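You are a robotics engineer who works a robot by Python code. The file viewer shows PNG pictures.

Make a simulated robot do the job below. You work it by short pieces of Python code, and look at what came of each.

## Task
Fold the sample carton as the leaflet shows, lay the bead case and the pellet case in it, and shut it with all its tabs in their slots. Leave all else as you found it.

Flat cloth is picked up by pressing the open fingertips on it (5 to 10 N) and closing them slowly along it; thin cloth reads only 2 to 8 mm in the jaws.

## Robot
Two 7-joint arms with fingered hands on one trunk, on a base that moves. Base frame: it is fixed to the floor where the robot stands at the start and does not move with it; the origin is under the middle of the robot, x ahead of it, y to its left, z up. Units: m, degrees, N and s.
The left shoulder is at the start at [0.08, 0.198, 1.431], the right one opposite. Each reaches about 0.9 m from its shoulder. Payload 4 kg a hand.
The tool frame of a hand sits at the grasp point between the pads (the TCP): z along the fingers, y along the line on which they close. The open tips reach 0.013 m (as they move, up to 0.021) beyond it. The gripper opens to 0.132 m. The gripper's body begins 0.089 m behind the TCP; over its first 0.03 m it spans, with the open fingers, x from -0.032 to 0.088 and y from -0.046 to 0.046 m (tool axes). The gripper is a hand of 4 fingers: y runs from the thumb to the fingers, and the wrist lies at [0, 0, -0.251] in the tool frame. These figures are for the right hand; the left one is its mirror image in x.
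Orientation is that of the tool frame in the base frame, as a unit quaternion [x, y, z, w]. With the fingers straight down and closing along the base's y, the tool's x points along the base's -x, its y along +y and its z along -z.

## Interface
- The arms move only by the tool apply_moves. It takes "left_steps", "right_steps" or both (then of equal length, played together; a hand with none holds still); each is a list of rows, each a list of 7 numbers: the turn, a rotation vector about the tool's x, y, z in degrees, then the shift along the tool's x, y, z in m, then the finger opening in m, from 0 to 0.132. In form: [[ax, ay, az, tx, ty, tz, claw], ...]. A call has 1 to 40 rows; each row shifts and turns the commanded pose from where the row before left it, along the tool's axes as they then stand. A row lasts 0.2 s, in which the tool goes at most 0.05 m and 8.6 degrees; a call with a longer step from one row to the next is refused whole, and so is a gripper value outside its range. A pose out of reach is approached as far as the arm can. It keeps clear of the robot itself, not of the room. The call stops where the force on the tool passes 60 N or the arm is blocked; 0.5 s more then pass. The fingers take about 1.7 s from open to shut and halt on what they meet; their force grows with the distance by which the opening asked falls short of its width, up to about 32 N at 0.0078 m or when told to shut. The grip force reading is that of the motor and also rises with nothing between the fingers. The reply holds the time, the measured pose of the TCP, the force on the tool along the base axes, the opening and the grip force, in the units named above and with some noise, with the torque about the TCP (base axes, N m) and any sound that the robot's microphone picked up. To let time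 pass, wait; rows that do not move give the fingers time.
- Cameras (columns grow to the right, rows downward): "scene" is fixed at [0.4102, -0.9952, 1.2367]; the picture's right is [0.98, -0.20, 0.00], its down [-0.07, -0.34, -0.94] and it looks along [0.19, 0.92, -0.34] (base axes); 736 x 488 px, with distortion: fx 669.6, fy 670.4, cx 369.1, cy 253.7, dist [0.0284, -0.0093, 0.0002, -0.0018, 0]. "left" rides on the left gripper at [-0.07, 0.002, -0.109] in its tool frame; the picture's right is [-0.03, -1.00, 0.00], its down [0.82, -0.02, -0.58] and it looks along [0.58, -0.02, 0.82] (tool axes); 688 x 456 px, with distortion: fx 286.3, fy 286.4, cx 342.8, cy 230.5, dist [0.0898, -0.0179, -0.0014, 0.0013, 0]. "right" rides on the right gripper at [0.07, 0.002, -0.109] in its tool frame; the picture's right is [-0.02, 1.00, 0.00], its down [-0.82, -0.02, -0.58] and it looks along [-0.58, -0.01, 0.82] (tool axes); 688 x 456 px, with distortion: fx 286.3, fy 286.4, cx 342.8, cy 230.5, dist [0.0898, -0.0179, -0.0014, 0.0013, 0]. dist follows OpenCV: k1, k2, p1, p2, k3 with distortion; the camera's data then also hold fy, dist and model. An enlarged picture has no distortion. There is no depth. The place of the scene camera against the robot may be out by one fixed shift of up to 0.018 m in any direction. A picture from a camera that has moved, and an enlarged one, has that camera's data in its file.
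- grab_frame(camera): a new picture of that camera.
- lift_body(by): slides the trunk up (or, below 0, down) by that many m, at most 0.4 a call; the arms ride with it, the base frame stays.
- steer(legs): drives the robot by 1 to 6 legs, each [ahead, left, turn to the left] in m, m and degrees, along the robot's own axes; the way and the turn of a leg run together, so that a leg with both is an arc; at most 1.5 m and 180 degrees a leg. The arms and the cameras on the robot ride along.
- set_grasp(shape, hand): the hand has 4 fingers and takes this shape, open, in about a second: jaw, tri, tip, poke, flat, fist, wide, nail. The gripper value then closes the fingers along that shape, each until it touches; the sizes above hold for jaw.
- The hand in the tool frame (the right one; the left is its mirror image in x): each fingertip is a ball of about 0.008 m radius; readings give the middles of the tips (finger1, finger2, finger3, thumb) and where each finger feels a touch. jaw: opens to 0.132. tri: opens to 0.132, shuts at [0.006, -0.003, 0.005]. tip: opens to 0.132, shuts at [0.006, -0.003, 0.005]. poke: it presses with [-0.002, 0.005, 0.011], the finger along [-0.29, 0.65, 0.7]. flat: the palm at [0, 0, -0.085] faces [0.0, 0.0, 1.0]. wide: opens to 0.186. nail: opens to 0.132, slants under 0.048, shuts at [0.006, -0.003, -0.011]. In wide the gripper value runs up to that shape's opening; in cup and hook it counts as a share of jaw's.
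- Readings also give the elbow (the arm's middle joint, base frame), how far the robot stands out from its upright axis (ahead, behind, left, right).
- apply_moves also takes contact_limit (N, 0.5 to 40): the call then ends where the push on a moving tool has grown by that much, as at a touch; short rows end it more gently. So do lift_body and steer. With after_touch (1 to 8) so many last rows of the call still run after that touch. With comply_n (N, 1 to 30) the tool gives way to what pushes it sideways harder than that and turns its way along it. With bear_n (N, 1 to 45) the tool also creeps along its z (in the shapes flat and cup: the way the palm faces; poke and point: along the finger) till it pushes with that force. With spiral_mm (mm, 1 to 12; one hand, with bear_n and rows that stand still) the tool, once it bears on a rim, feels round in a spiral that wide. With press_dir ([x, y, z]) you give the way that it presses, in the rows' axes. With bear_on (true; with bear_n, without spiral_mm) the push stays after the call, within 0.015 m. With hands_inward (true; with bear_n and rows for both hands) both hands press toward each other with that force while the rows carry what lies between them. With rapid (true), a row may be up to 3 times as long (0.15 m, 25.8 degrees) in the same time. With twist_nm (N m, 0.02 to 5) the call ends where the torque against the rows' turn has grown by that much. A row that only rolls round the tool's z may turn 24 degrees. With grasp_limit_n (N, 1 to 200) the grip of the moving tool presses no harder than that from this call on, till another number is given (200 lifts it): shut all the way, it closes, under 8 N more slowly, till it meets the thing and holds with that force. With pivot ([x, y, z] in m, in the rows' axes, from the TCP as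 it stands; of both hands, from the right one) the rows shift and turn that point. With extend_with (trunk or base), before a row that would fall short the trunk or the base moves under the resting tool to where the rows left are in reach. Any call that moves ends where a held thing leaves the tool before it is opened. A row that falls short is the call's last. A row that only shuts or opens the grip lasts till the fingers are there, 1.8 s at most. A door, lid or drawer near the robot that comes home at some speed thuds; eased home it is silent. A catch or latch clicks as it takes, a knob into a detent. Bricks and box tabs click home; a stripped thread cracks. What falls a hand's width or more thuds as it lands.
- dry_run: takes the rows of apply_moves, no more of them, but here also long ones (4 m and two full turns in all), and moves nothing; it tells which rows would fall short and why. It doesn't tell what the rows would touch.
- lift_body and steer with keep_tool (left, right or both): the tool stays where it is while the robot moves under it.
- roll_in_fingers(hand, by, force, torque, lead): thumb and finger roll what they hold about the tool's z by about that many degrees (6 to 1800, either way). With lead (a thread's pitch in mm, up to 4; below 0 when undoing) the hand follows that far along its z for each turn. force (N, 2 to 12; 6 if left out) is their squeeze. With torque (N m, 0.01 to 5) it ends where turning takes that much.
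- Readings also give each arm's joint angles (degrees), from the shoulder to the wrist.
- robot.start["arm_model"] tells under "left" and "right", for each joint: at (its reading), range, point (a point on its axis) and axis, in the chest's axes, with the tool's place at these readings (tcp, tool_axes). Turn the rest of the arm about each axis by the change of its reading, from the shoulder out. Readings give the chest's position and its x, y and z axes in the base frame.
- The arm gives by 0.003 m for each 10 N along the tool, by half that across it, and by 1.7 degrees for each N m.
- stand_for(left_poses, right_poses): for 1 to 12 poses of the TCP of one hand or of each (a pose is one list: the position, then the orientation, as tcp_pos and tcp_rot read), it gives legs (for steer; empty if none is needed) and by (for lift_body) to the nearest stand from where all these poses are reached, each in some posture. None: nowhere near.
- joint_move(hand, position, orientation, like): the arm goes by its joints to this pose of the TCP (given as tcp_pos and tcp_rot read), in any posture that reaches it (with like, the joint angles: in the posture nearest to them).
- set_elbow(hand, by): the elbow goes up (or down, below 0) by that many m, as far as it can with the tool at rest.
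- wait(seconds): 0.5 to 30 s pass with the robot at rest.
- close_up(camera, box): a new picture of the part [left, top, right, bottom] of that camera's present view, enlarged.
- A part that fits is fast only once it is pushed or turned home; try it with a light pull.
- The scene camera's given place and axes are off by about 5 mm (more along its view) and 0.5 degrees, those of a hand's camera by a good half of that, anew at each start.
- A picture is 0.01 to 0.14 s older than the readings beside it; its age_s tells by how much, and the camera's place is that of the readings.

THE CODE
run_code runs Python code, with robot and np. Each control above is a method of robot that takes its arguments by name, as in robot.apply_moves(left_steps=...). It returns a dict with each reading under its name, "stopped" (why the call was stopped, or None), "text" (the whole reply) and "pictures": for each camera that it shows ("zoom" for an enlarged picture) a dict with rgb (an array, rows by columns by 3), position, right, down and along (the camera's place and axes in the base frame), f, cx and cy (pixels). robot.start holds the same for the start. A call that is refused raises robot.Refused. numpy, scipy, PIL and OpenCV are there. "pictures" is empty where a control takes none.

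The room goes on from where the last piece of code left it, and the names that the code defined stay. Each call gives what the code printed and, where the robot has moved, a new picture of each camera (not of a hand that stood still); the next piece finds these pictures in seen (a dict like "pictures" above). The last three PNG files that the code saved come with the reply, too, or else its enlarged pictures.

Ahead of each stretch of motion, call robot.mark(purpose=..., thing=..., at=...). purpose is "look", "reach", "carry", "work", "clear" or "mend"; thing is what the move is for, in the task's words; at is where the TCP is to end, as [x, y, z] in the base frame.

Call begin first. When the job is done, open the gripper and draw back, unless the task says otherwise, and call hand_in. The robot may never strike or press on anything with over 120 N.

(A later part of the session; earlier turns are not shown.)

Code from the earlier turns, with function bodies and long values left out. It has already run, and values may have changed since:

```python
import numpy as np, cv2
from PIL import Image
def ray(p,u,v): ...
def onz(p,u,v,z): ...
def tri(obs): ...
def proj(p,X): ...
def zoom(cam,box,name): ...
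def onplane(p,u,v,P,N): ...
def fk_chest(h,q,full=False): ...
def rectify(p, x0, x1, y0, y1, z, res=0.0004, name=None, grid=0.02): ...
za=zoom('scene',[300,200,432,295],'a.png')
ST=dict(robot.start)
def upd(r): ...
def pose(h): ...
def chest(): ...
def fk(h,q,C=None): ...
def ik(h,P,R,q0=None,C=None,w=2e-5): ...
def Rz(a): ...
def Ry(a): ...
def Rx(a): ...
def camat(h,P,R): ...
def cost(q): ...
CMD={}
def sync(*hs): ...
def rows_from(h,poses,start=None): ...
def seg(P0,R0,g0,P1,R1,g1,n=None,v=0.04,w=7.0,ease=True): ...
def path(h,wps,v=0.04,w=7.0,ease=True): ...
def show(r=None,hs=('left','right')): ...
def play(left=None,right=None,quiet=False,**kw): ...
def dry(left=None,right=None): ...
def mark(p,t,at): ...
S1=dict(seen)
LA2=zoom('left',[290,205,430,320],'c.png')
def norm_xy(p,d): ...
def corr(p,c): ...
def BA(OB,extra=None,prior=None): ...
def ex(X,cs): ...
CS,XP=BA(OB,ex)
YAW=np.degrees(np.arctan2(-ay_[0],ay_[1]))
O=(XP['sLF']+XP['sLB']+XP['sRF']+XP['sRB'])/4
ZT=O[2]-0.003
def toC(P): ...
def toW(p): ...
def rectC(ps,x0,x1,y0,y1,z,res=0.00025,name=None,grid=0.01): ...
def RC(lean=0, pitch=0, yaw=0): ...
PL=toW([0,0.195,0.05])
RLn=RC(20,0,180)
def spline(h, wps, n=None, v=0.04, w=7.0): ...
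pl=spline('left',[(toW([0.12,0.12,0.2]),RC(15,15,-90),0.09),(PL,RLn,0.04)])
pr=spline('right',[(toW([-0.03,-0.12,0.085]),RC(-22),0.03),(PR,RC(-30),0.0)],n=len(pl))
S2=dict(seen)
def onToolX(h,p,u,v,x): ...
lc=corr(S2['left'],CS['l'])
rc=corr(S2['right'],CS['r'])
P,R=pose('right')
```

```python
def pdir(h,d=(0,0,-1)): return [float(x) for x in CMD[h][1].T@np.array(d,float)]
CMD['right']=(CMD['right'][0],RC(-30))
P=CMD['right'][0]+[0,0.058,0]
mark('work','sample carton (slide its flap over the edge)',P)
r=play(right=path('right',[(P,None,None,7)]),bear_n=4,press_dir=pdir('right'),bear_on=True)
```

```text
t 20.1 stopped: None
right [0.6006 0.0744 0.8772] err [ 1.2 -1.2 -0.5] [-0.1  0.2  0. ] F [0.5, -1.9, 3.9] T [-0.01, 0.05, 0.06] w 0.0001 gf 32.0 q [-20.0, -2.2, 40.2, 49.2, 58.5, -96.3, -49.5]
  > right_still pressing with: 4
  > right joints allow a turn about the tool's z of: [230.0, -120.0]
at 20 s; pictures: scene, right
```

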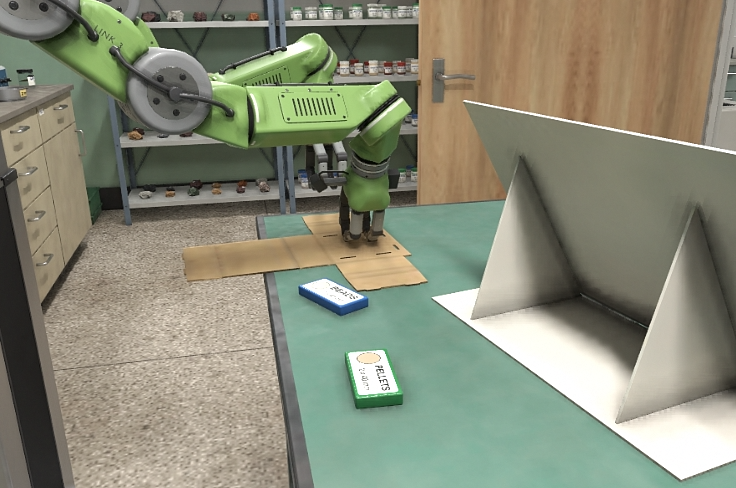

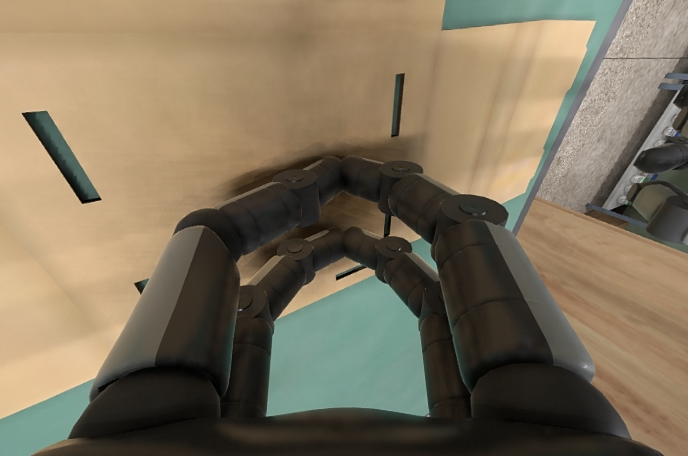

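```python
print(r['text'])
g=robot.grab_frame(camera='left')['pictures']['left']; Image.fromarray(g['rgb']).save('x.png')
z1=zoom('left',[235,222,349,298],'a.png')
z2=zoom('left',[10,60,160,200],'b.png')
z3=zoom('right',[285,195,399,271],'c.png')
```

```text
t: 20.1
left_tcp_pos: [0.5757, 0.2462, 0.9122]
left_tcp_rot: [0.984, 0.049, 0.011, 0.173]
left_ft_force: [0.5, 0.3, 0.4]
left_wrist_torque: [-0.02, 0.0, 0.01]
left_grip_width: 0.037
left_grasp_force: 0.1
left_shape: nail
left_fingertips: [[-0.0183, 0.0282, -0.0103], [0.0172, 0.0283, -0.0112], [0.0182, -0.028, -0.0106], [-0.0186, -0.0284, -0.0112]]
left_joint angles: [20.4, 3.0, 8.5, 94.6, 76.1, -141.9, -42.9]
left_elbow: [0.2811, 0.2272, 1.1028]
right_tcp_pos: [0.6006, 0.0744, 0.8772]
right_tcp_rot: [-0.046, 0.965, 0.258, -0.014]
right_ft_force: [0.5, -1.9, 3.9]
right_still pressing with: 4
right_wrist_torque: [-0.01, 0.05, 0.06]
right_grip_width: 0.0001
right_grasp_force: 32.0
right_shape: jaw
right_fingertips: [[0.0174, 0.0034, 0.0041], [-0.0187, 0.0058, 0.0041], [-0.0186, -0.0037, 0.0041], [0.0181, -0.0049, 0.004]]
right_joint angles: [-20.0, -2.2, 40.2, 49.2, 58.5, -96.3, -49.5]
right_elbow: [0.3291, -0.1552, 1.1461]
right joints allow a turn about the tool's z of: [230.0, -120.0]
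trunk travel left (down, up): [-0.834, 0.006]
robot x, y, heading: [0.1313, -0.0, -0.1]
stands out: [0.546, 0.275, 0.395, 0.284]
chest position: [0.1308, 0.0005, 1.4245]
chest axes: [[1.0, 0.0015, -0.0017], [-0.0015, 1.0, -0.0005], [0.0017, 0.0005, 1.0]]
at 20 s; pictures: a.png, b.png, c.png
```

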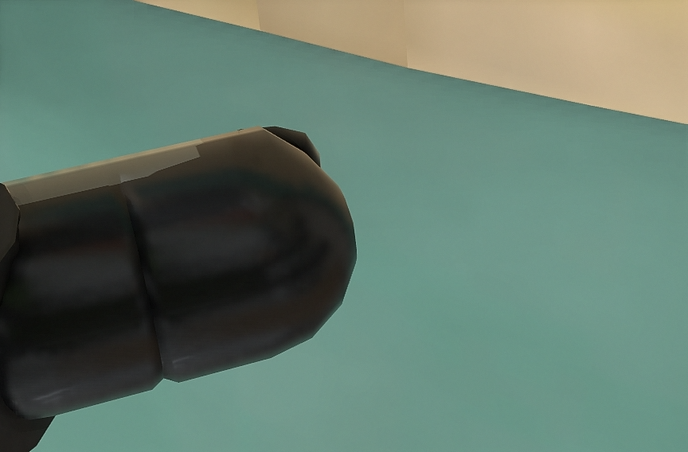

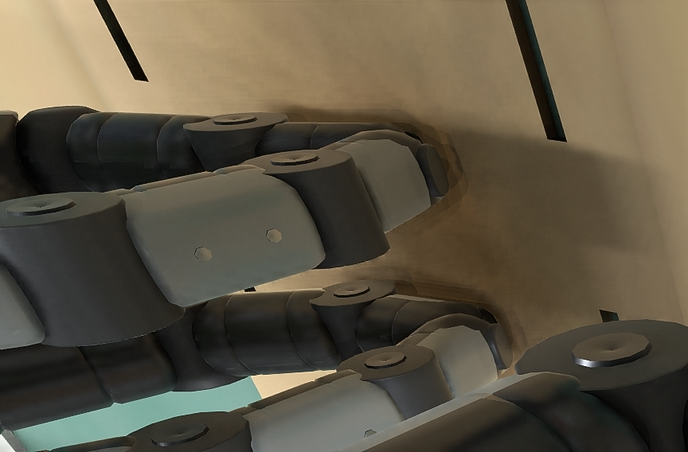

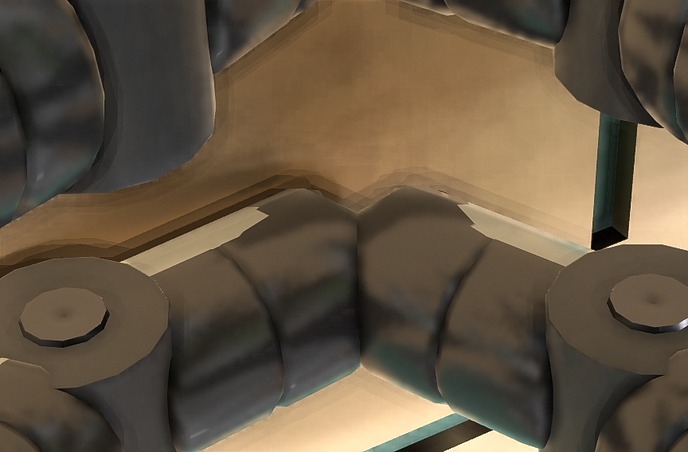

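```python
sync('right'); CMD['right']=(CMD['right'][0],RC(-30))
def tcp_for(tipC,R,off): return toW(tipC)-R@np.array(off)
offI=np.array([0,0.053,0.006])
Pt=tcp_for([-0.012,0.162,0.024],RLn,offI)
mark('mend','sample carton (drag its flap over the edge)',Pt)
pl=path('left',[(Pt+[0,0,0.028],RLn,0.09,4),(Pt,RLn,0.09,3)],ease=False)
pr=path('right',[(CMD['right'][0]+[0,0,0.004],None,None,1)])
r=play(pl,pr); print(ST['left_fingertips'])
def tips(h):
    P,R=pose(h); return toC(P+np.array(ST[h+'_fingertips'])@R.T)*1000
print(tips('left'))
```

```text
t 21.9 stopped: None
left [0.5631 0.2642 0.8742] err [-1.3 -0.7  2.1] [ 0.1 -0.2  0.1] F [0.0, 0.7, -0.1] T [-0.01, 0.0, 0.0] w 0.0892 gf 0.1 q [23.7, 3.5, 4.1, 92.1, 68.8, -133.0, -54.8]
right [0.6001 0.0741 0.8783] err [-0.5 -0.3 -2.9] [-0.1  0.1 -0.1] F [1.0, 0.0, -0.3] T [-0.02, 0.02, -0.02] w 0.0001 gf 32.2 q [-20.0, -2.8, 40.7, 49.6, 58.6, -96.6, -49.2]
  > left joints allow a turn about the tool's z of: [110.0, -230.0]
  > right joints allow a turn about the tool's z of: [230.0, -130.0]
[[-0.0174, 0.053, 0.0053], [0.0181, 0.0525, 0.0052], [0.0178, -0.0528, 0.005], [-0.0188, -0.0529, 0.0051]]
[[-30.7072 161.5874  26.625 ]
 [  4.7916 162.1723  26.6574]
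 [  4.376  261.2199  -9.0863]
 [-32.2235 261.1965  -9.3268]]
at 22 s; pictures: scene, left
```

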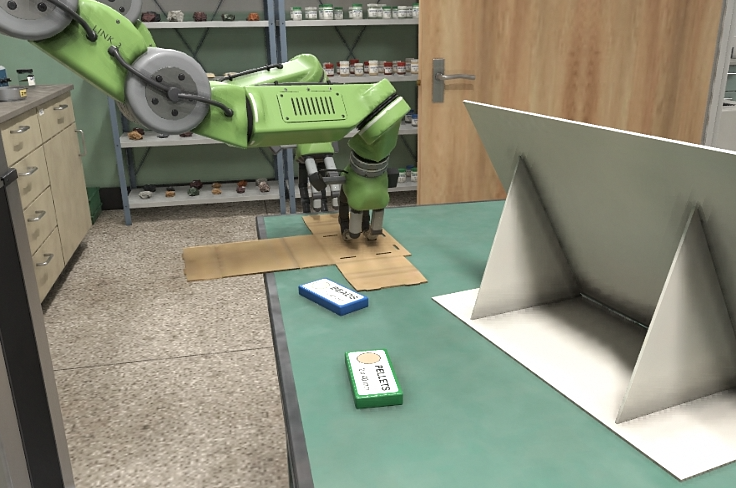

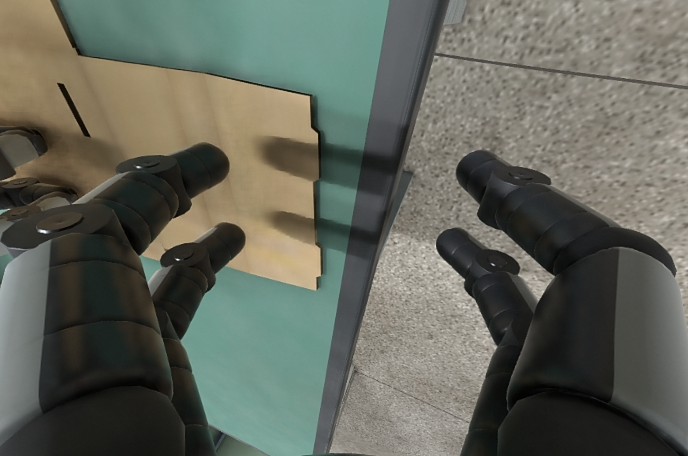

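```python
CMD['right']=(pose('right')[0],RC(-30))
pl=path('left',[(CMD['left'][0]+[0,0,-0.015],None,None,3)])
pr=path('right',[(CMD['right'][0]+[0,0,0.002],None,None,1)])
r=play(pl,pr); print(tips('left'))
P=CMD['left'][0]+[0,0.058,0]
mark('work','sample carton (drag its flap over the edge)',P)
r=play(left=path('left',[(None,None,None,3),(P,None,None,7)]),bear_n=3.5,press_dir=pdir('left'))
print(tips('left'))
```

```text
t 22.8 stopped: None
left [0.5629 0.2635 0.8586] err [-1.5 -1.4  1.5] [-0.  -0.2  0.1] F [-0.8, 0.5, 0.1] T [0.03, -0.01, 0.03] w 0.0892 gf 0.0 q [23.5, 4.1, 2.5, 90.5, 65.8, -128.6, -58.4]
right [0.5997 0.0744 0.8811] err [-0.4  0.3  0.8] [-0.1  0.1 -0.1] F [0.5, -0.4, -0.1] T [0.04, 0.0, 0.03] w 0.0001 gf 32.2 q [-20.0, -2.9, 41.0, 49.7, 58.8, -97.0, -48.8]
  > left joints allow a turn about the tool's z of: [110.0, -230.0]
  > right joints allow a turn about the tool's z of: [230.0, -130.0]
[[-30.973  160.9358  11.1282]
 [  4.5258 161.52    11.1561]
 [  4.1089 260.4972 -24.7823]
 [-32.4906 260.4741 -25.0193]]
t 25.3 stopped: None
left [0.562  0.3212 0.8546] err [-2.4 -1.7 -2.5] [-0.2 -0.   0.3] F [0.8, 0.5, -0.5] T [-0.05, 0.04, 0.02] w 0.0892 gf 0.1 q [31.3, 9.1, 1.8, 84.1, 65.4, -129.6, -65.9]
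  > left joints allow a turn about the tool's z of: [100.0, -240.0]
[[-26.8351 219.8369   7.0876]
 [  9.5663 219.7421   6.2499]
 [  8.4904 318.0334 -28.9364]
 [-28.1093 317.8758 -29.0719]]
at 25 s; pictures: scene, left
```

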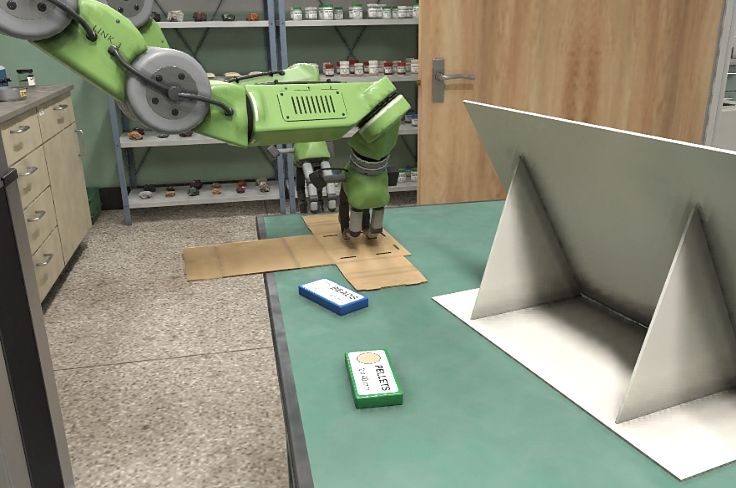

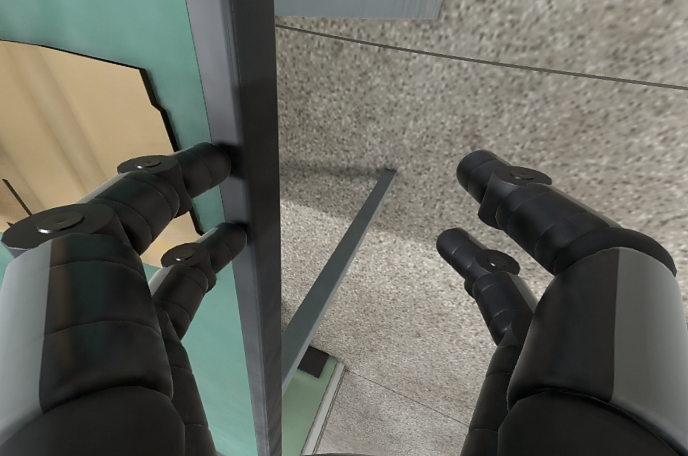

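```python
lc=corr(seen['left'],CS['l'])
for u,v in[(190,20),(205,100),(240,300),(255,440),(222,20),(232,100),(256,300),(265,440)]: print(u,v,onz(lc,u,v,ZT))
z1=zoom('left',[90,50,290,185],'a.png')
g=robot.grab_frame(camera='right')['pictures']['right']; rc=corr(g,CS['r'])
im=rectC([rc],-0.1,0.08,-0.1,0.2,0.003,res=0.0003,name='b.png')
```

```text
190 20 [0.5015 0.2642 0.8606]
205 100 [0.5244 0.2643 0.8606]
240 300 [0.6383 0.266  0.8606]
255 440 [0.8661 0.263  0.8606]
222 20 [0.4997 0.2761 0.8606]
232 100 [0.5218 0.2761 0.8606]
256 300 [0.6322 0.2776 0.8606]
265 440 [0.8513 0.2756 0.8606]
at 25 s; pictures: a.png, b.png
```

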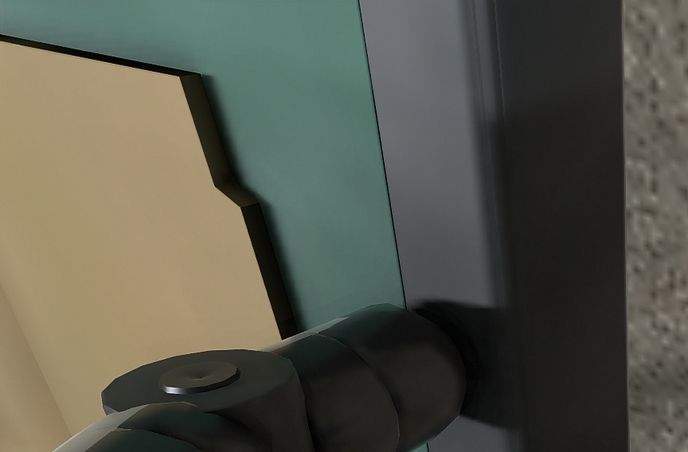

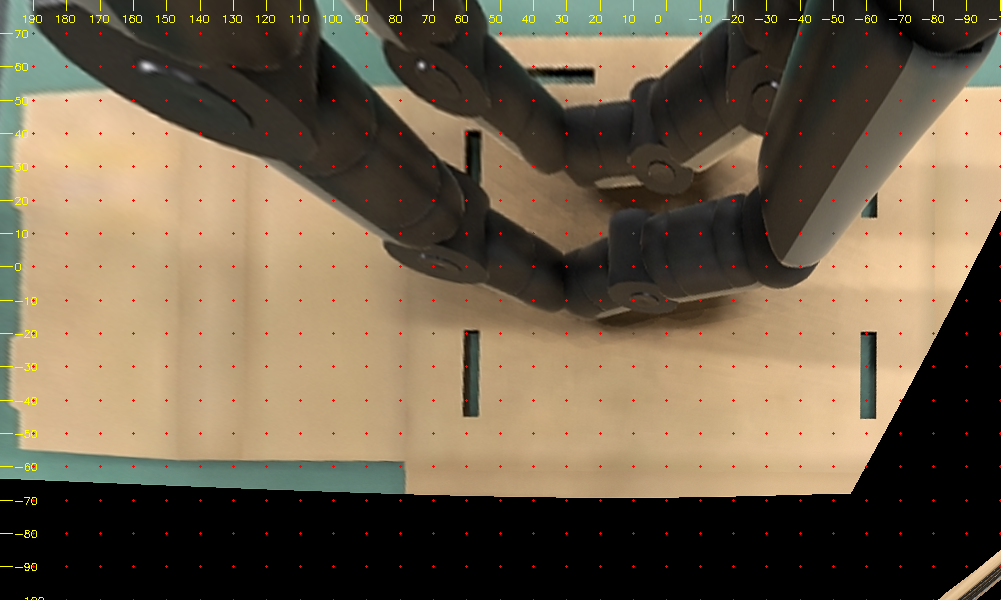

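```python
CMD['left']=(pose('left')[0],RLn); 
def offO(g): return np.array([0,-(g/2+0.0083),-0.0108])
RH=RC(30,0,180)
Ph=tcp_for([0,0.243,-0.0115],RH,offO(0.044))
pl=spline('left',[(Ph+[0,0.02,0.022],RC(26,0,180),0.044),(Ph+[0,0.008,0.004],RH,0.044),(Ph,RH,0.044)],v=0.012,n=12)
Pe=toW([-0.090,-0.088,0.015])
pr=spline('right',[(toW([-0.04,-0.03,0.034]),RC(-30),0),(Pe+[0,0,0.012],RC(-30),0),(Pe,RC(-30),0)],v=0.02,n=12)
mark('mend','sample carton (push its flap over the edge)',Pe)
r=play(pl,pr); print(tips('left')); print(tips('right'))
```

```text
t 28.2 stopped: None
left [0.5781 0.2645 0.8561] err [1.5 0.9 1.2] [ 0.2 -0.2  0.3] F [1.3, -0.1, 0.1] T [0.01, 0.01, 0.03] w 0.0425 gf 0.1 q [28.2, 9.5, 1.8, 80.4, 73.9, -127.9, -63.4]
right [ 0.5173 -0.041   0.8779] err [1.7 2.  2.3] [ 0.   0.1 -0. ] F [-0.5, 0.0, 0.0] T [-0.02, 0.01, -0.03] w 0.0001 gf 32.3 q [-5.3, -28.7, 50.5, 67.7, 64.9, -108.8, -55.3]
  > left joints allow a turn about the tool's z of: [110.0, -240.0]
  > right joints allow a turn about the tool's z of: [240.0, -120.0]
[[-16.6327 192.0149  19.7904]
 [ 19.9702 191.6812  19.6626]
 [ 19.3456 243.9736  -9.7587]
 [-15.8519 242.8138  -9.2255]]
[[-105.5542  -81.1704   15.4512]
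 [ -69.4524  -79.0982   16.6075]
 [ -69.5596  -87.3212   11.8503]
 [-106.0613  -88.7237   10.7353]]
at 28 s; pictures: scene, right, left
```

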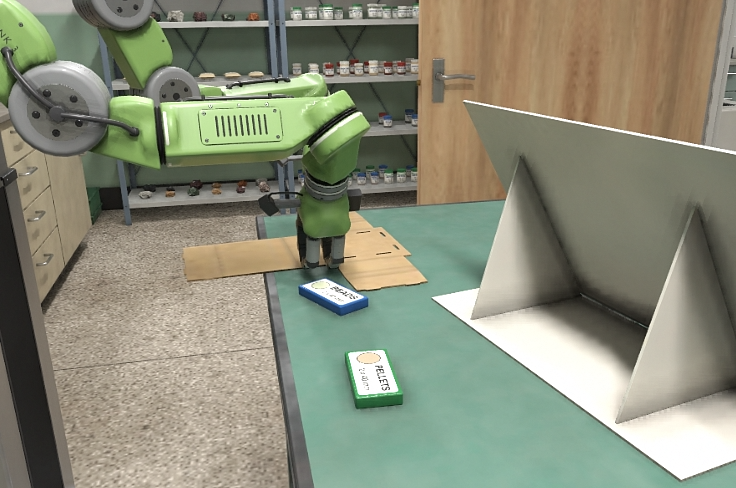

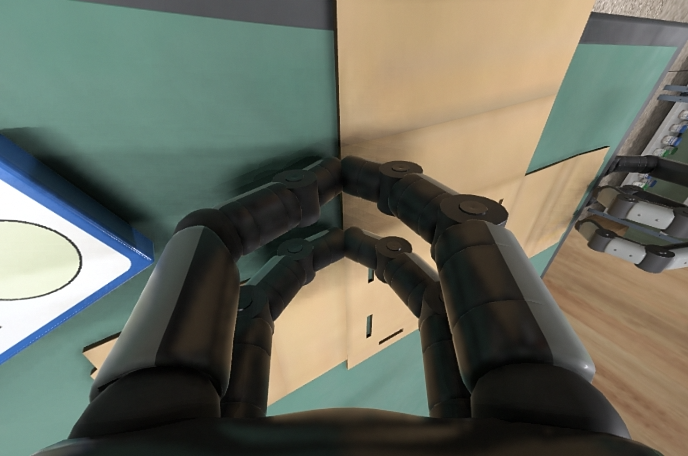

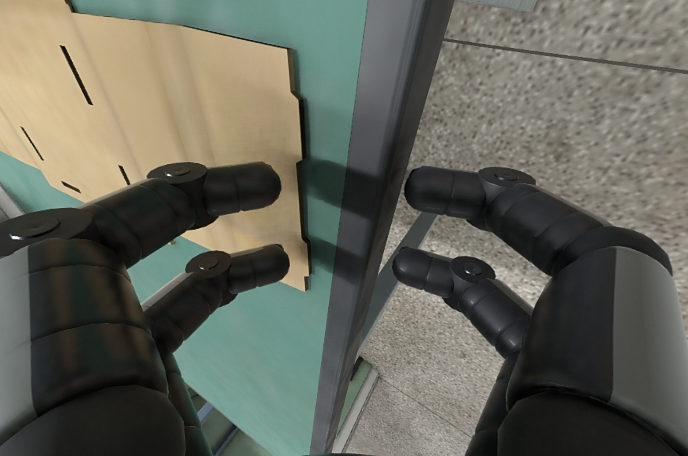

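```python
def rs(*hs):
    # take the measured place, keep the commanded turn
    for h in hs: CMD[h]=(pose(h)[0],CMD[h][1])
rs('left','right')
r=play(path('left',[(CMD['left'][0]+[0,0,-0.0025],None,None,1)]),path('right',[(CMD['right'][0]+[0,0,-0.003],None,None,1)]))
P=CMD['right'][0]+Rz(YAW)@np.array([0,0.063,0])
mark('work','sample carton (push its flap over the edge)',P)
r=play(right=path('right',[(P,None,None,9)]),bear_n=2,press_dir=pdir('right'))
print(tips('right'))
```

```text
t 28.8 stopped: None
left [0.5776 0.2646 0.8528] err [-0.5  0.1 -0.8] [ 0.1 -0.3  0.3] F [0.7, -0.1, -0.4] T [-0.02, 0.02, -0.03] w 0.0425 gf 0.1 q [28.2, 9.6, 1.6, 80.1, 73.6, -127.4, -63.9]
right [ 0.5174 -0.0415  0.873 ] err [ 0.1 -0.5 -1.9] [-0.1  0.1 -0. ] F [0.1, 0.2, 0.4] T [-0.01, -0.04, -0.03] w 0.0001 gf 31.9 q [-5.3, -28.5, 50.1, 67.5, 64.7, -108.4, -55.8]
  > left joints allow a turn about the tool's z of: [100.0, -240.0]
  > right joints allow a turn about the tool's z of: [240.0, -120.0]
t 31.0 stopped: None
right [0.5109 0.0214 0.8746] err [-0.4 -0.3 -0.3] [-0.1  0.1 -0. ] F [-0.7, -1.4, 1.6] T [-0.01, 0.09, 0.0] w 0.0001 gf 32.2 q [-16.5, -26.9, 49.2, 66.7, 60.7, -100.9, -49.6]
  > right joints allow a turn about the tool's z of: [240.0, -130.0]
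[[-105.9596  -18.4483   12.1431]
 [ -70.759   -17.8959   12.5315]
 [ -69.9652  -24.6052    8.5508]
 [-106.4669  -26.0108    7.4419]]
at 31 s; pictures: scene, right
```

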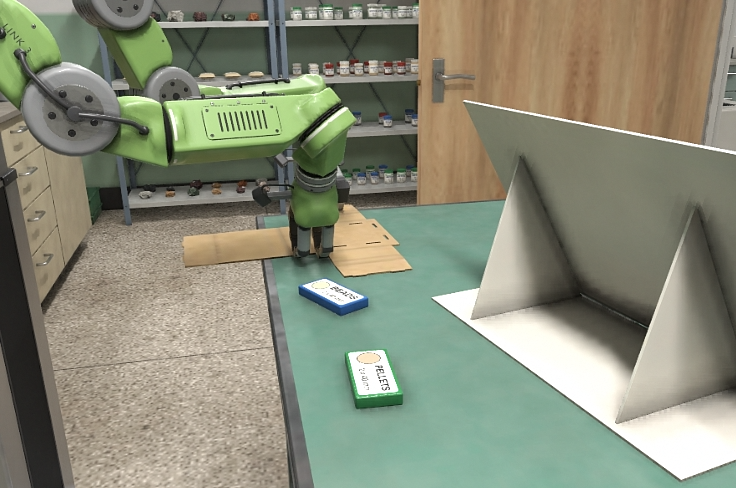

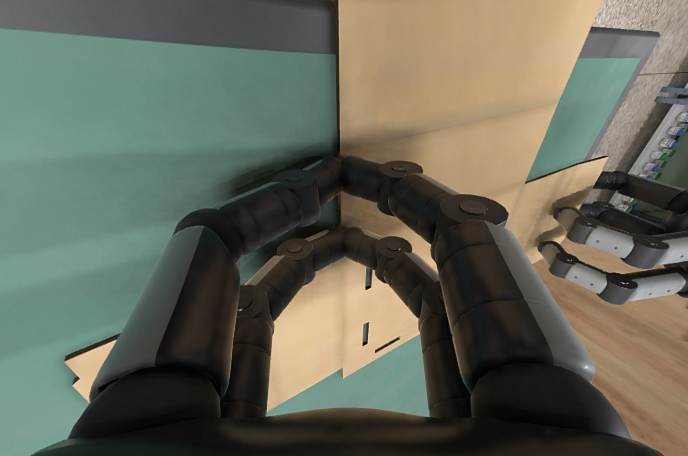

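```python
O=O+Rz(YAW)@np.array([0,0.060,0]); rs('right')
Pr=toW([0,-0.046,0.0175])
pr=spline('right',[(CMD['right'][0]+[0.004,-0.002,0.012],RC(-30),0),(Pr+[-0.006,-0.003,0.011],RC(-30),0),(Pr,RC(-30),0)],v=0.02,n=8)
mark('reach','sample carton (hold the base)',Pr)
r=play(right=pr)
r=play(right=path('right',[(None,None,None,4)]),bear_n=9,press_dir=pdir('right'),bear_on=True)
print(tips('right'),tips('left'))
g=robot.grab_frame(camera='left')['pictures']['left']; Image.fromarray(g['rgb']).save('a.png')
im=rectC([corr(g,CS['l'])],-0.08,0.08,0.0,0.22,0.003,res=0.0003,name='b.png')
z=zoom('scene',[300,195,420,285],'x.png')
im=rectC([corr(z,CS['s'])],-0.08,0.09,-0.21,0.21,0.003,res=0.0004,name='c.png')
```

```text
t 33.0 stopped: None
right [0.5955 0.066  0.8769] err [ 0.  -1.1 -1.2] [-0.1  0.2  0. ] F [-0.5, 0.0, -0.2] T [-0.02, 0.0, -0.01] w 0.0001 gf 31.9 q [-19.0, -4.8, 42.2, 50.1, 59.1, -97.3, -49.8]
  > right joints allow a turn about the tool's z of: [230.0, -120.0]
t 33.9 stopped: None
right [0.5945 0.0661 0.8773] err [-1.  -1.  -0.8] [ 0.2 -0.  -0. ] F [-3.3, -1.3, 9.2] T [-0.04, 0.1, -0.01] w 0.0001 gf 32.3 q [-18.9, -4.4, 41.7, 49.8, 59.0, -96.8, -50.3]
  > left_mean force: [0.24, -0.29, 0.07]
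  > right_mean force: [-1.81, -1.39, 7.63]
  > right_still pressing with: 9
  > right joints allow a turn about the tool's z of: [240.0, -120.0]
[[-18.4628 -41.9292  14.8273]
 [ 16.9372 -40.7543  15.7822]
 [ 17.5363 -48.088   11.2856]
 [-20.2649 -49.6558  11.6034]] [[-18.8271 131.6399  16.9398]
 [ 17.7763 131.3755  16.7904]
 [ 17.0345 183.6103 -12.7303]
 [-18.1603 182.3847 -12.1736]]
at 34 s; pictures: scene, right, b.png, x.png, c.png
```

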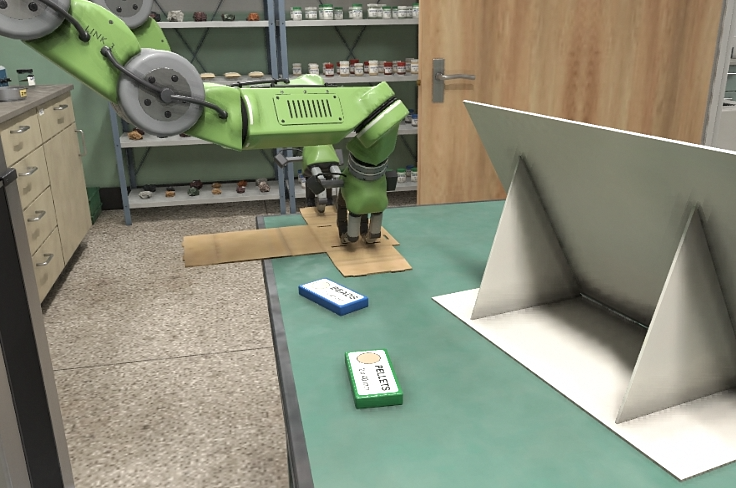

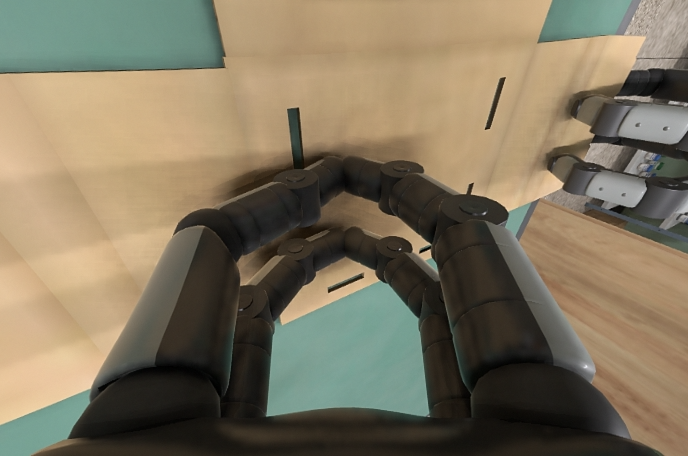

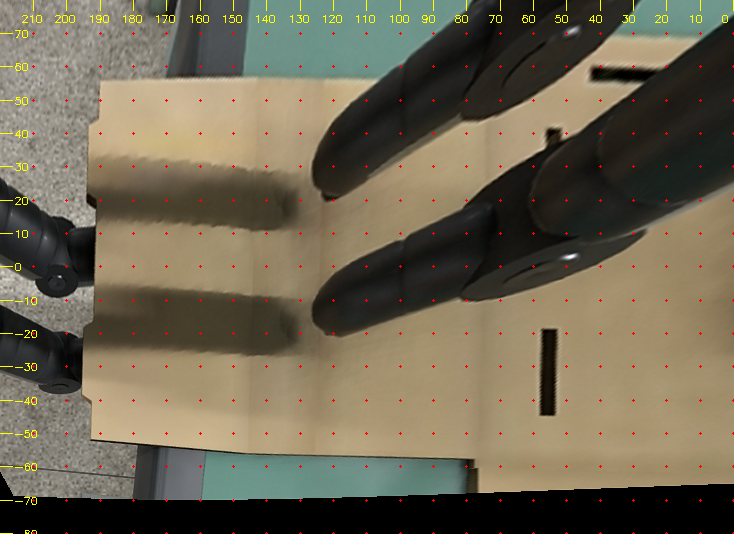

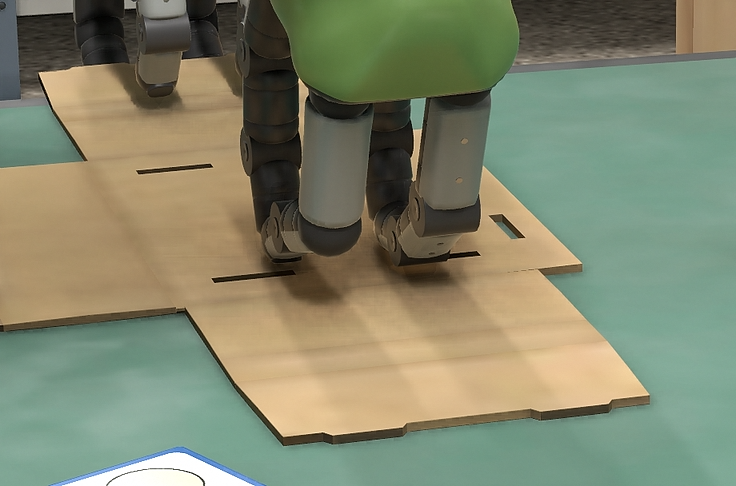

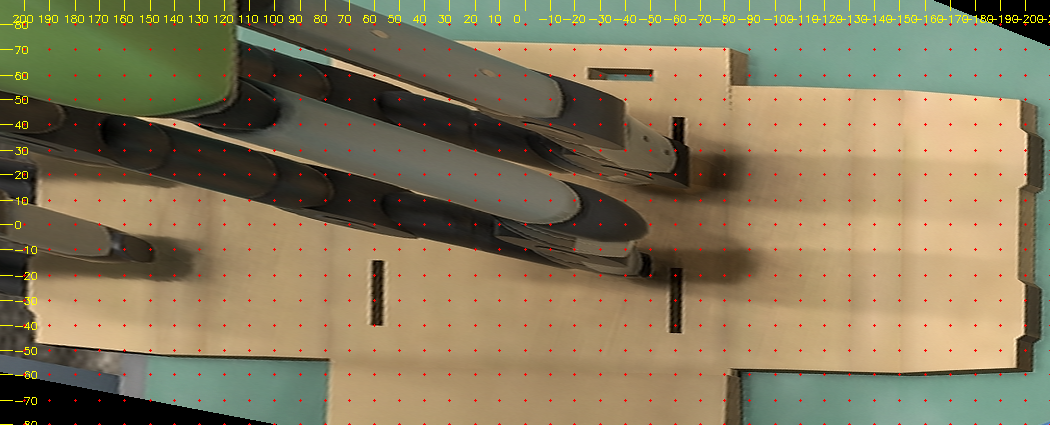

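```python
O=toW([0.0,-0.0025,0]); YAW-=1.3
def chain(A,B,C,s=1):
    a=np.radians([A,A+B,A+B+C]); p=np.array([79,1.5]); out=[p]
    for L_,t in zip((49,20,47),a):
        p=p+L_*np.array([np.cos(t),np.sin(t)]); out.append(p)
    out.append(p+3*np.array([np.cos(a[2]),np.sin(a[2])]))
    out=np.array(out); out[:,0]*=s; return out
def side_lines(A,B,C,s=1,off=0):
    c=chain(A,B,C,s); xs=[56,56,56,53]; Ls=[]
    for i in range(4): Ls.append([(-xs[i],*c[i]),(xs[i],*c[i])])
    for i in range(3):
        for k in(-1,1): Ls.append([(k*xs[i],*c[i]),(k*xs[i+1],*c[i+1])])
    for k in(-1,1): Ls+= [[(k*18,*c[3]),(k*20,*c[4])],[(k*20,*c[4]),(k*40,*c[4])],[(k*40,*c[4]),(k*42,*c[3])]]
    return Ls
def rect(x0,x1,y0,y1,z): return [[(x0,y0,z),(x1,y0,z)],[(x1,y0,z),(x1,y1,z)],[(x1,y1,z),(x0,y1,z)],[(x0,y1,z),(x0,y0,z)]]
def base_lines():
    Ls=rect(-58.5,71,-79,79,3)
    for k in(-1,1):
        Ls+=rect(57,61.7,k*23,k*49,3)
        for j in(-1,1): Ls+=rect(j*17,j*43,k*57,k*61.7,3)
    return Ls
def cc(p,cam): return corr(p,CS[cam[0]])
def overlay(p,cam,Ls,name,scale=2,col=(255,0,0)):
    q=cc(p,cam); im=cv2.resize(p['rgb'],None,fx=scale,fy=scale,interpolation=cv2.INTER_CUBIC)
    for a_,b_ in Ls:
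        P=toW(np.linspace(np.array(a_),np.array(b_),8)/1000)
        if ((P-q['position'])@q['along']).min()<0.02: continue
        uv=(proj(q,P)+0.5)*scale-0.5
        if np.abs(uv).max()<5000: cv2.polylines(im,[(uv*16).astype(np.int32)],False,col,1,cv2.LINE_AA,4)
    Image.fromarray(im).save(name)
def arcO(th,d,s=1,off=9.5):
    t=np.radians(th); return np.array([0,s*(79+d*np.cos(t)+off*np.sin(t)),1.5+d*np.sin(t)-off*np.cos(t)])/1000
rs('left')
pl=[]
for th in np.linspace(0,45,10):
    f_=th/45; R=RC(30-5*f_,0,180); pl.append((tcp_for(arcO(th,104-6*min(1,f_*2)),R,offO(0.044)),R,0.044))
mark('work','sample carton (fold left side wall up)',pl[-1][0])
r=play(left=pl+[pl[-1]]*2); show(None,['right']); print(tips('left'))
gr=robot.grab_frame(camera='right')['pictures']['right']; overlay(gr,'right',base_lines()+side_lines(45,0,0),'a.png')
gl=robot.grab_frame(camera='left')['pictures']['left']; overlay(gl,'left',base_lines()+side_lines(45,0,0),'b.png')
```

```text
t 36.4 stopped: None
left [0.5829 0.2331 0.9261] err [ 0.6  0.  -1.6] [ 0.1 -0.3  0.2] F [-0.1, 0.0, -1.1] T [-0.05, 0.0, -0.02] w 0.0433 gf 0.2 q [21.0, 2.3, 13.4, 90.4, 83.5, -144.7, -40.8]
  > left_mean force: [0.48, 0.04, -0.66]
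  > left_touch: [-, -, [0.0173, -0.0221, -0.013], [-0.0183, -0.0233, -0.013]]
  > right_mean force: [-2.42, -0.65, 8.11]
  > right_still pressing with: 9
  > left joints allow a turn about the tool's z of: [130.0, -240.0]
right [0.595  0.0661 0.8773] err [-0.5 -1.  -0.8] [ 0.2 -0.  -0. ] F [-3.3, -1.7, 10.4] T [-0.04, 0.14, 0.01] w 0.0001 gf 32.4 q [-18.9, -4.4, 41.7, 49.8, 59.0, -96.8, -50.3]
[[-17.6746 100.8619  87.9818]
 [ 18.9283 100.523   87.8559]
 [ 18.3497 155.1238  62.9779]
 [-17.4468 154.3123  62.7629]]
at 36 s; pictures: scene, left, a.png, b.png
```

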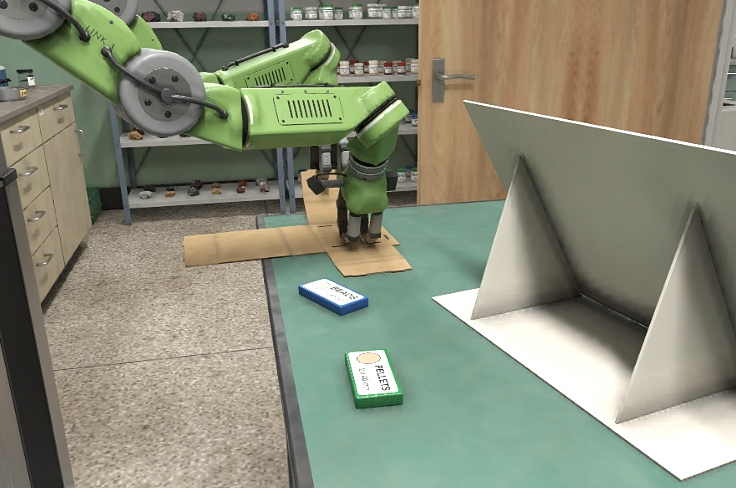

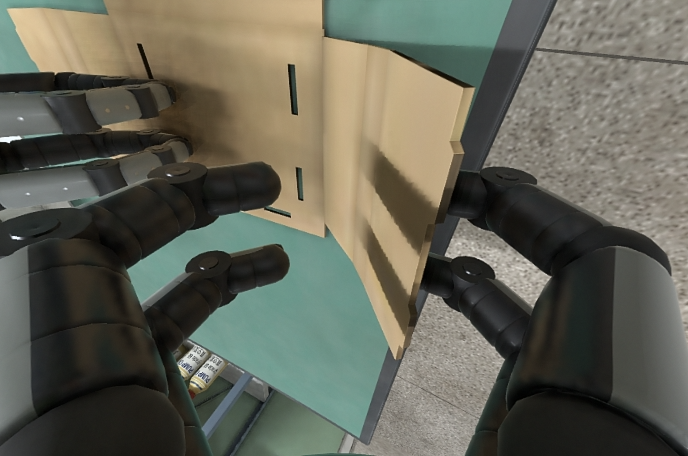

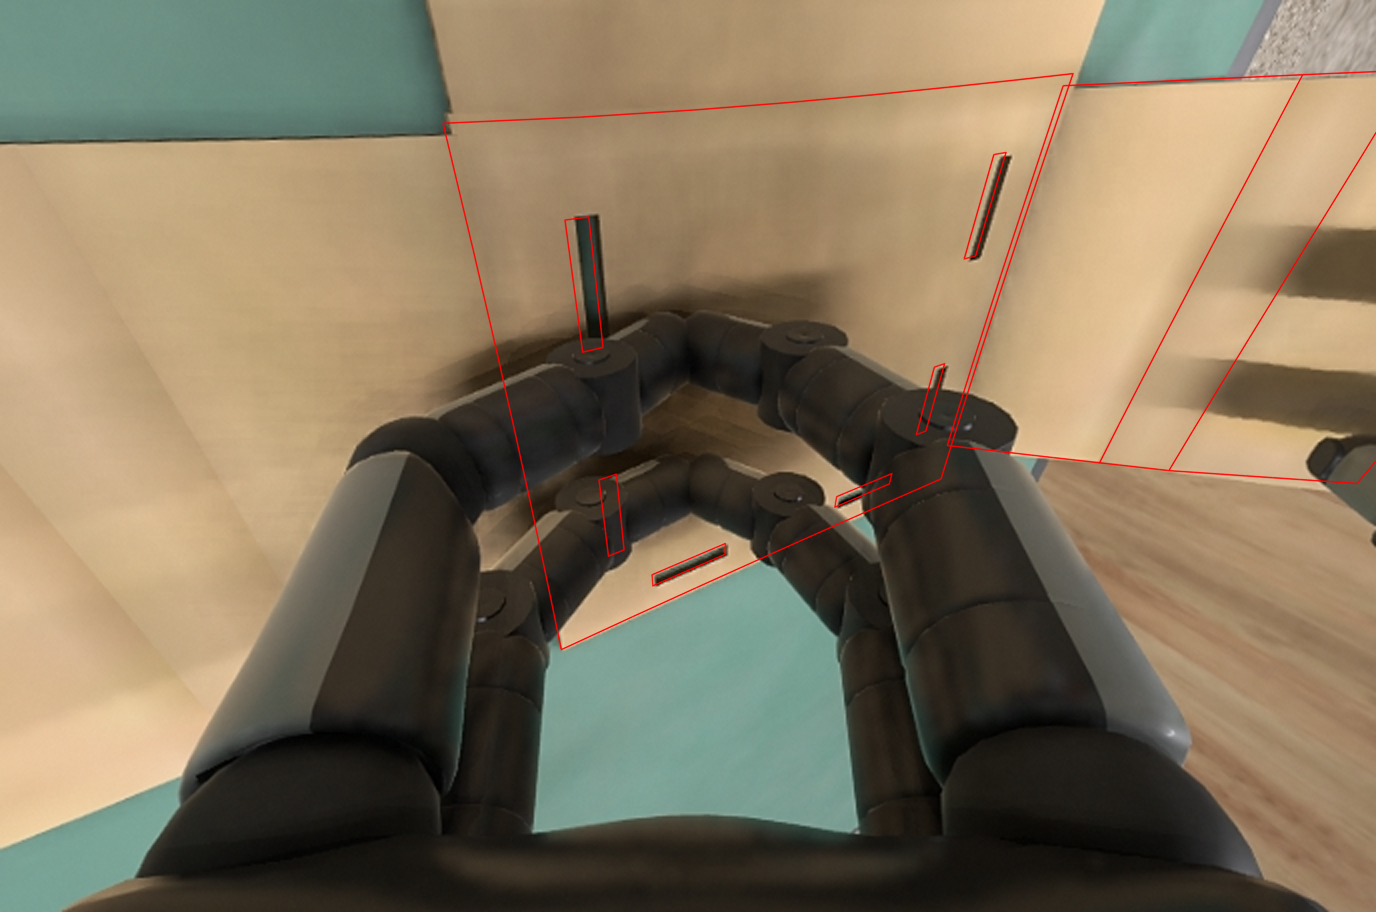

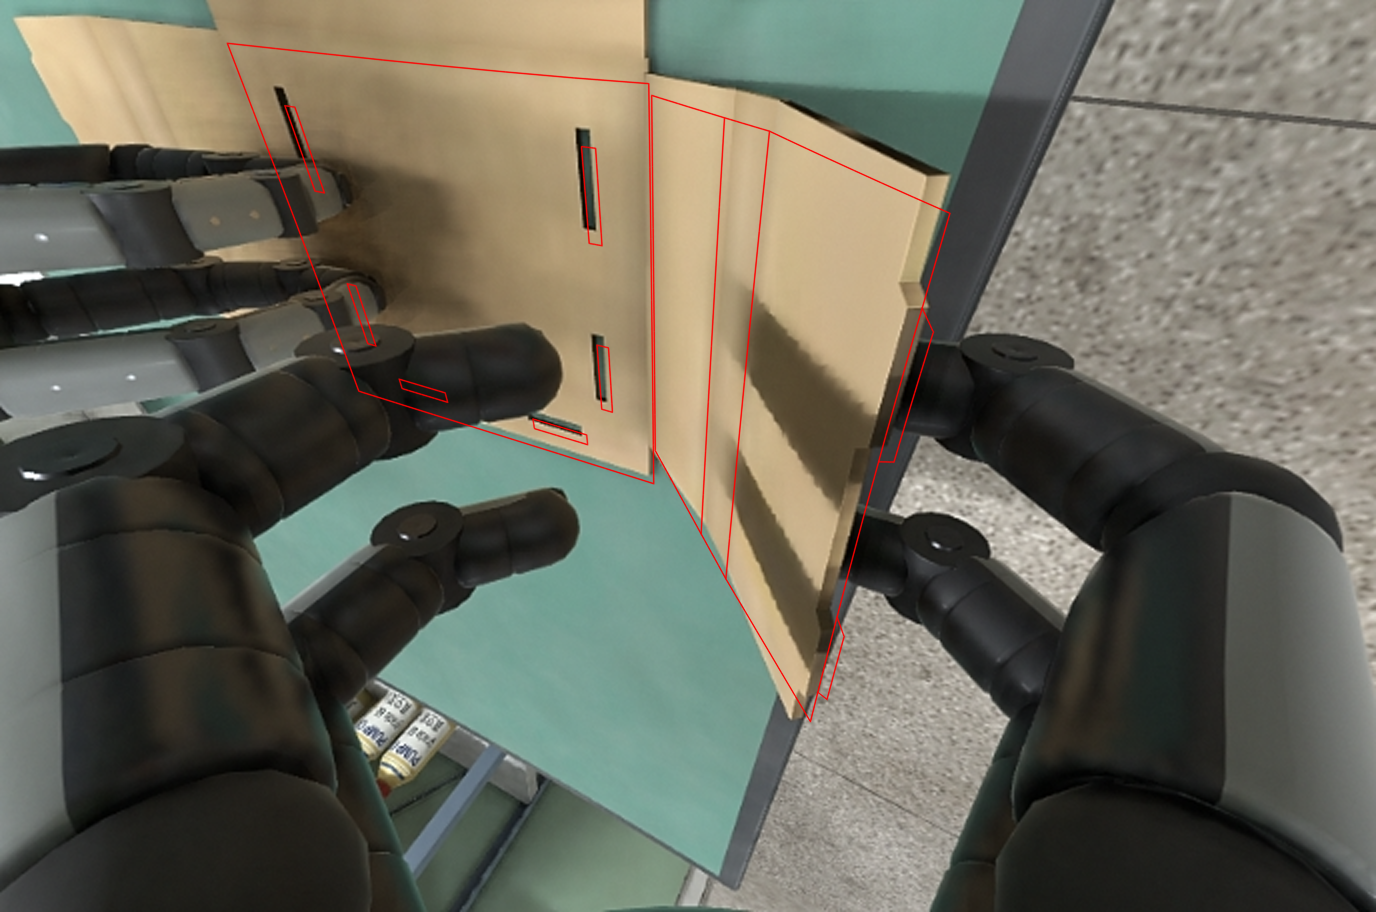

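```python
SL={'LF':(30,59.4,26,4.7),'LB':(-30,59.4,26,4.7),'RF':(30,-59.4,26,4.7),'RB':(-30,-59.4,26,4.7),'FL':(59.3,36,4.7,26),'FR':(59.3,-36,4.7,26)}
def findslots(p,cam,O_,Y_,m=11):
    q=cc(p,cam); out={}
    for k,(x,y,dx,dy) in SL.items():
        xs=np.arange(x-dx/2-m,x+dx/2+m,0.2); ys=np.arange(y-dy/2-m,y+dy/2+m,0.2)
        X,Y=np.meshgrid(xs,ys,indexing='ij')
        P=O_+np.stack([X.ravel(),Y.ravel(),np.full(X.size,3)],1)/1000@Rz(Y_).T
        if ((P-q['position'])@q['along']).min()<0.02: continue
        uv=proj(q,P).reshape(X.shape+(2,)).astype(np.float32)
        im=cv2.remap(p['rgb'],uv[...,0],uv[...,1],cv2.INTER_LINEAR).astype(float)
        red=im[...,0]; bg=np.percentile(red,65); lo=np.percentile(red,4)
        if bg-lo<40: continue
        msk=(red<(bg+lo)/2+0.05*(bg-lo)).astype(np.uint8)
        n_,lab,st,ce=cv2.connectedComponentsWithStats(msk)
        for i in range(1,n_):
            w_,h_,ar=st[i,2]*0.2,st[i,3]*0.2,st[i,4]*0.04
            if abs(h_-dx)<2.2 and abs(w_-dy)<2.2 and 85<ar<160:
                c=np.array([xs[0]+ce[i,1]*0.2,ys[0]+ce[i,0]*0.2,3])/1000
                out[k]=(proj(q,O_+Rz(Y_)@c)[0],c[:2]*1000-[x,y])
    return out
O1=np.array([0.5968,0.0532,0.8606]);Y1=5.486
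zsc=zoom('scene',[300,195,420,285],'x.png')
PICS=[(0,'left',LA2),(0,'scene',za),(0,'left',S2['left']),(0,'right',S2['right']),(0,'right',S1['right']),(0,'left',lc if False else S2['left']),(1,'left',gl),(1,'right',gr),(1,'scene',zsc),(1,'left',g)]
PICS.pop(5)
POS=[(O1,Y1),(O.copy(),YAW)]
SO=[]
for k,cam,p in PICS:
    f_=findslots(p,cam,*POS[k]); print(k,cam,{a_:b_[1].round(1).tolist() for a_,b_ in f_.items()}); SO.append(f_)
# fingertip ball centres
zf1=zoom('left',[225,145,300,220],'a.png'); zf2=zoom('left',[235,225,310,300],'b.png')
print(ST['left_fingertips'])
```

```text
0 left {'LF': [0.1, 0.0], 'LB': [0.1, -0.0], 'RF': [0.0, 0.1], 'RB': [0.1, 0.1], 'FL': [-0.0, 0.1], 'FR': [-0.0, 0.0]}
0 scene {'LF': [0.4, 1.3], 'LB': [0.1, 0.8], 'RF': [0.1, 0.8], 'RB': [-0.3, 0.3], 'FL': [0.5, 1.6], 'FR': [0.3, 1.0]}
0 left {'LB': [-6.0, -1.9], 'FR': [-5.7, -3.0]}
0 right {'LB': [-0.2, -0.5]}
0 right {'RF': [-0.8, -1.9]}
1 left {'LF': [-4.1, -2.1], 'LB': [-4.1, -1.7]}
1 right {'LB': [1.1, 2.6], 'FR': [1.0, 0.9]}
1 scene {'LB': [2.5, 2.0], 'FR': [2.3, 1.8]}
1 left {'LB': [-2.8, -2.0]}
[[-0.0182, 0.0295, -0.0112], [0.0184, 0.0298, -0.0107], [0.0179, -0.0302, -0.0112], [-0.0179, -0.0296, -0.0109]]
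at 36 s; pictures: x.png, a.png, b.png
```

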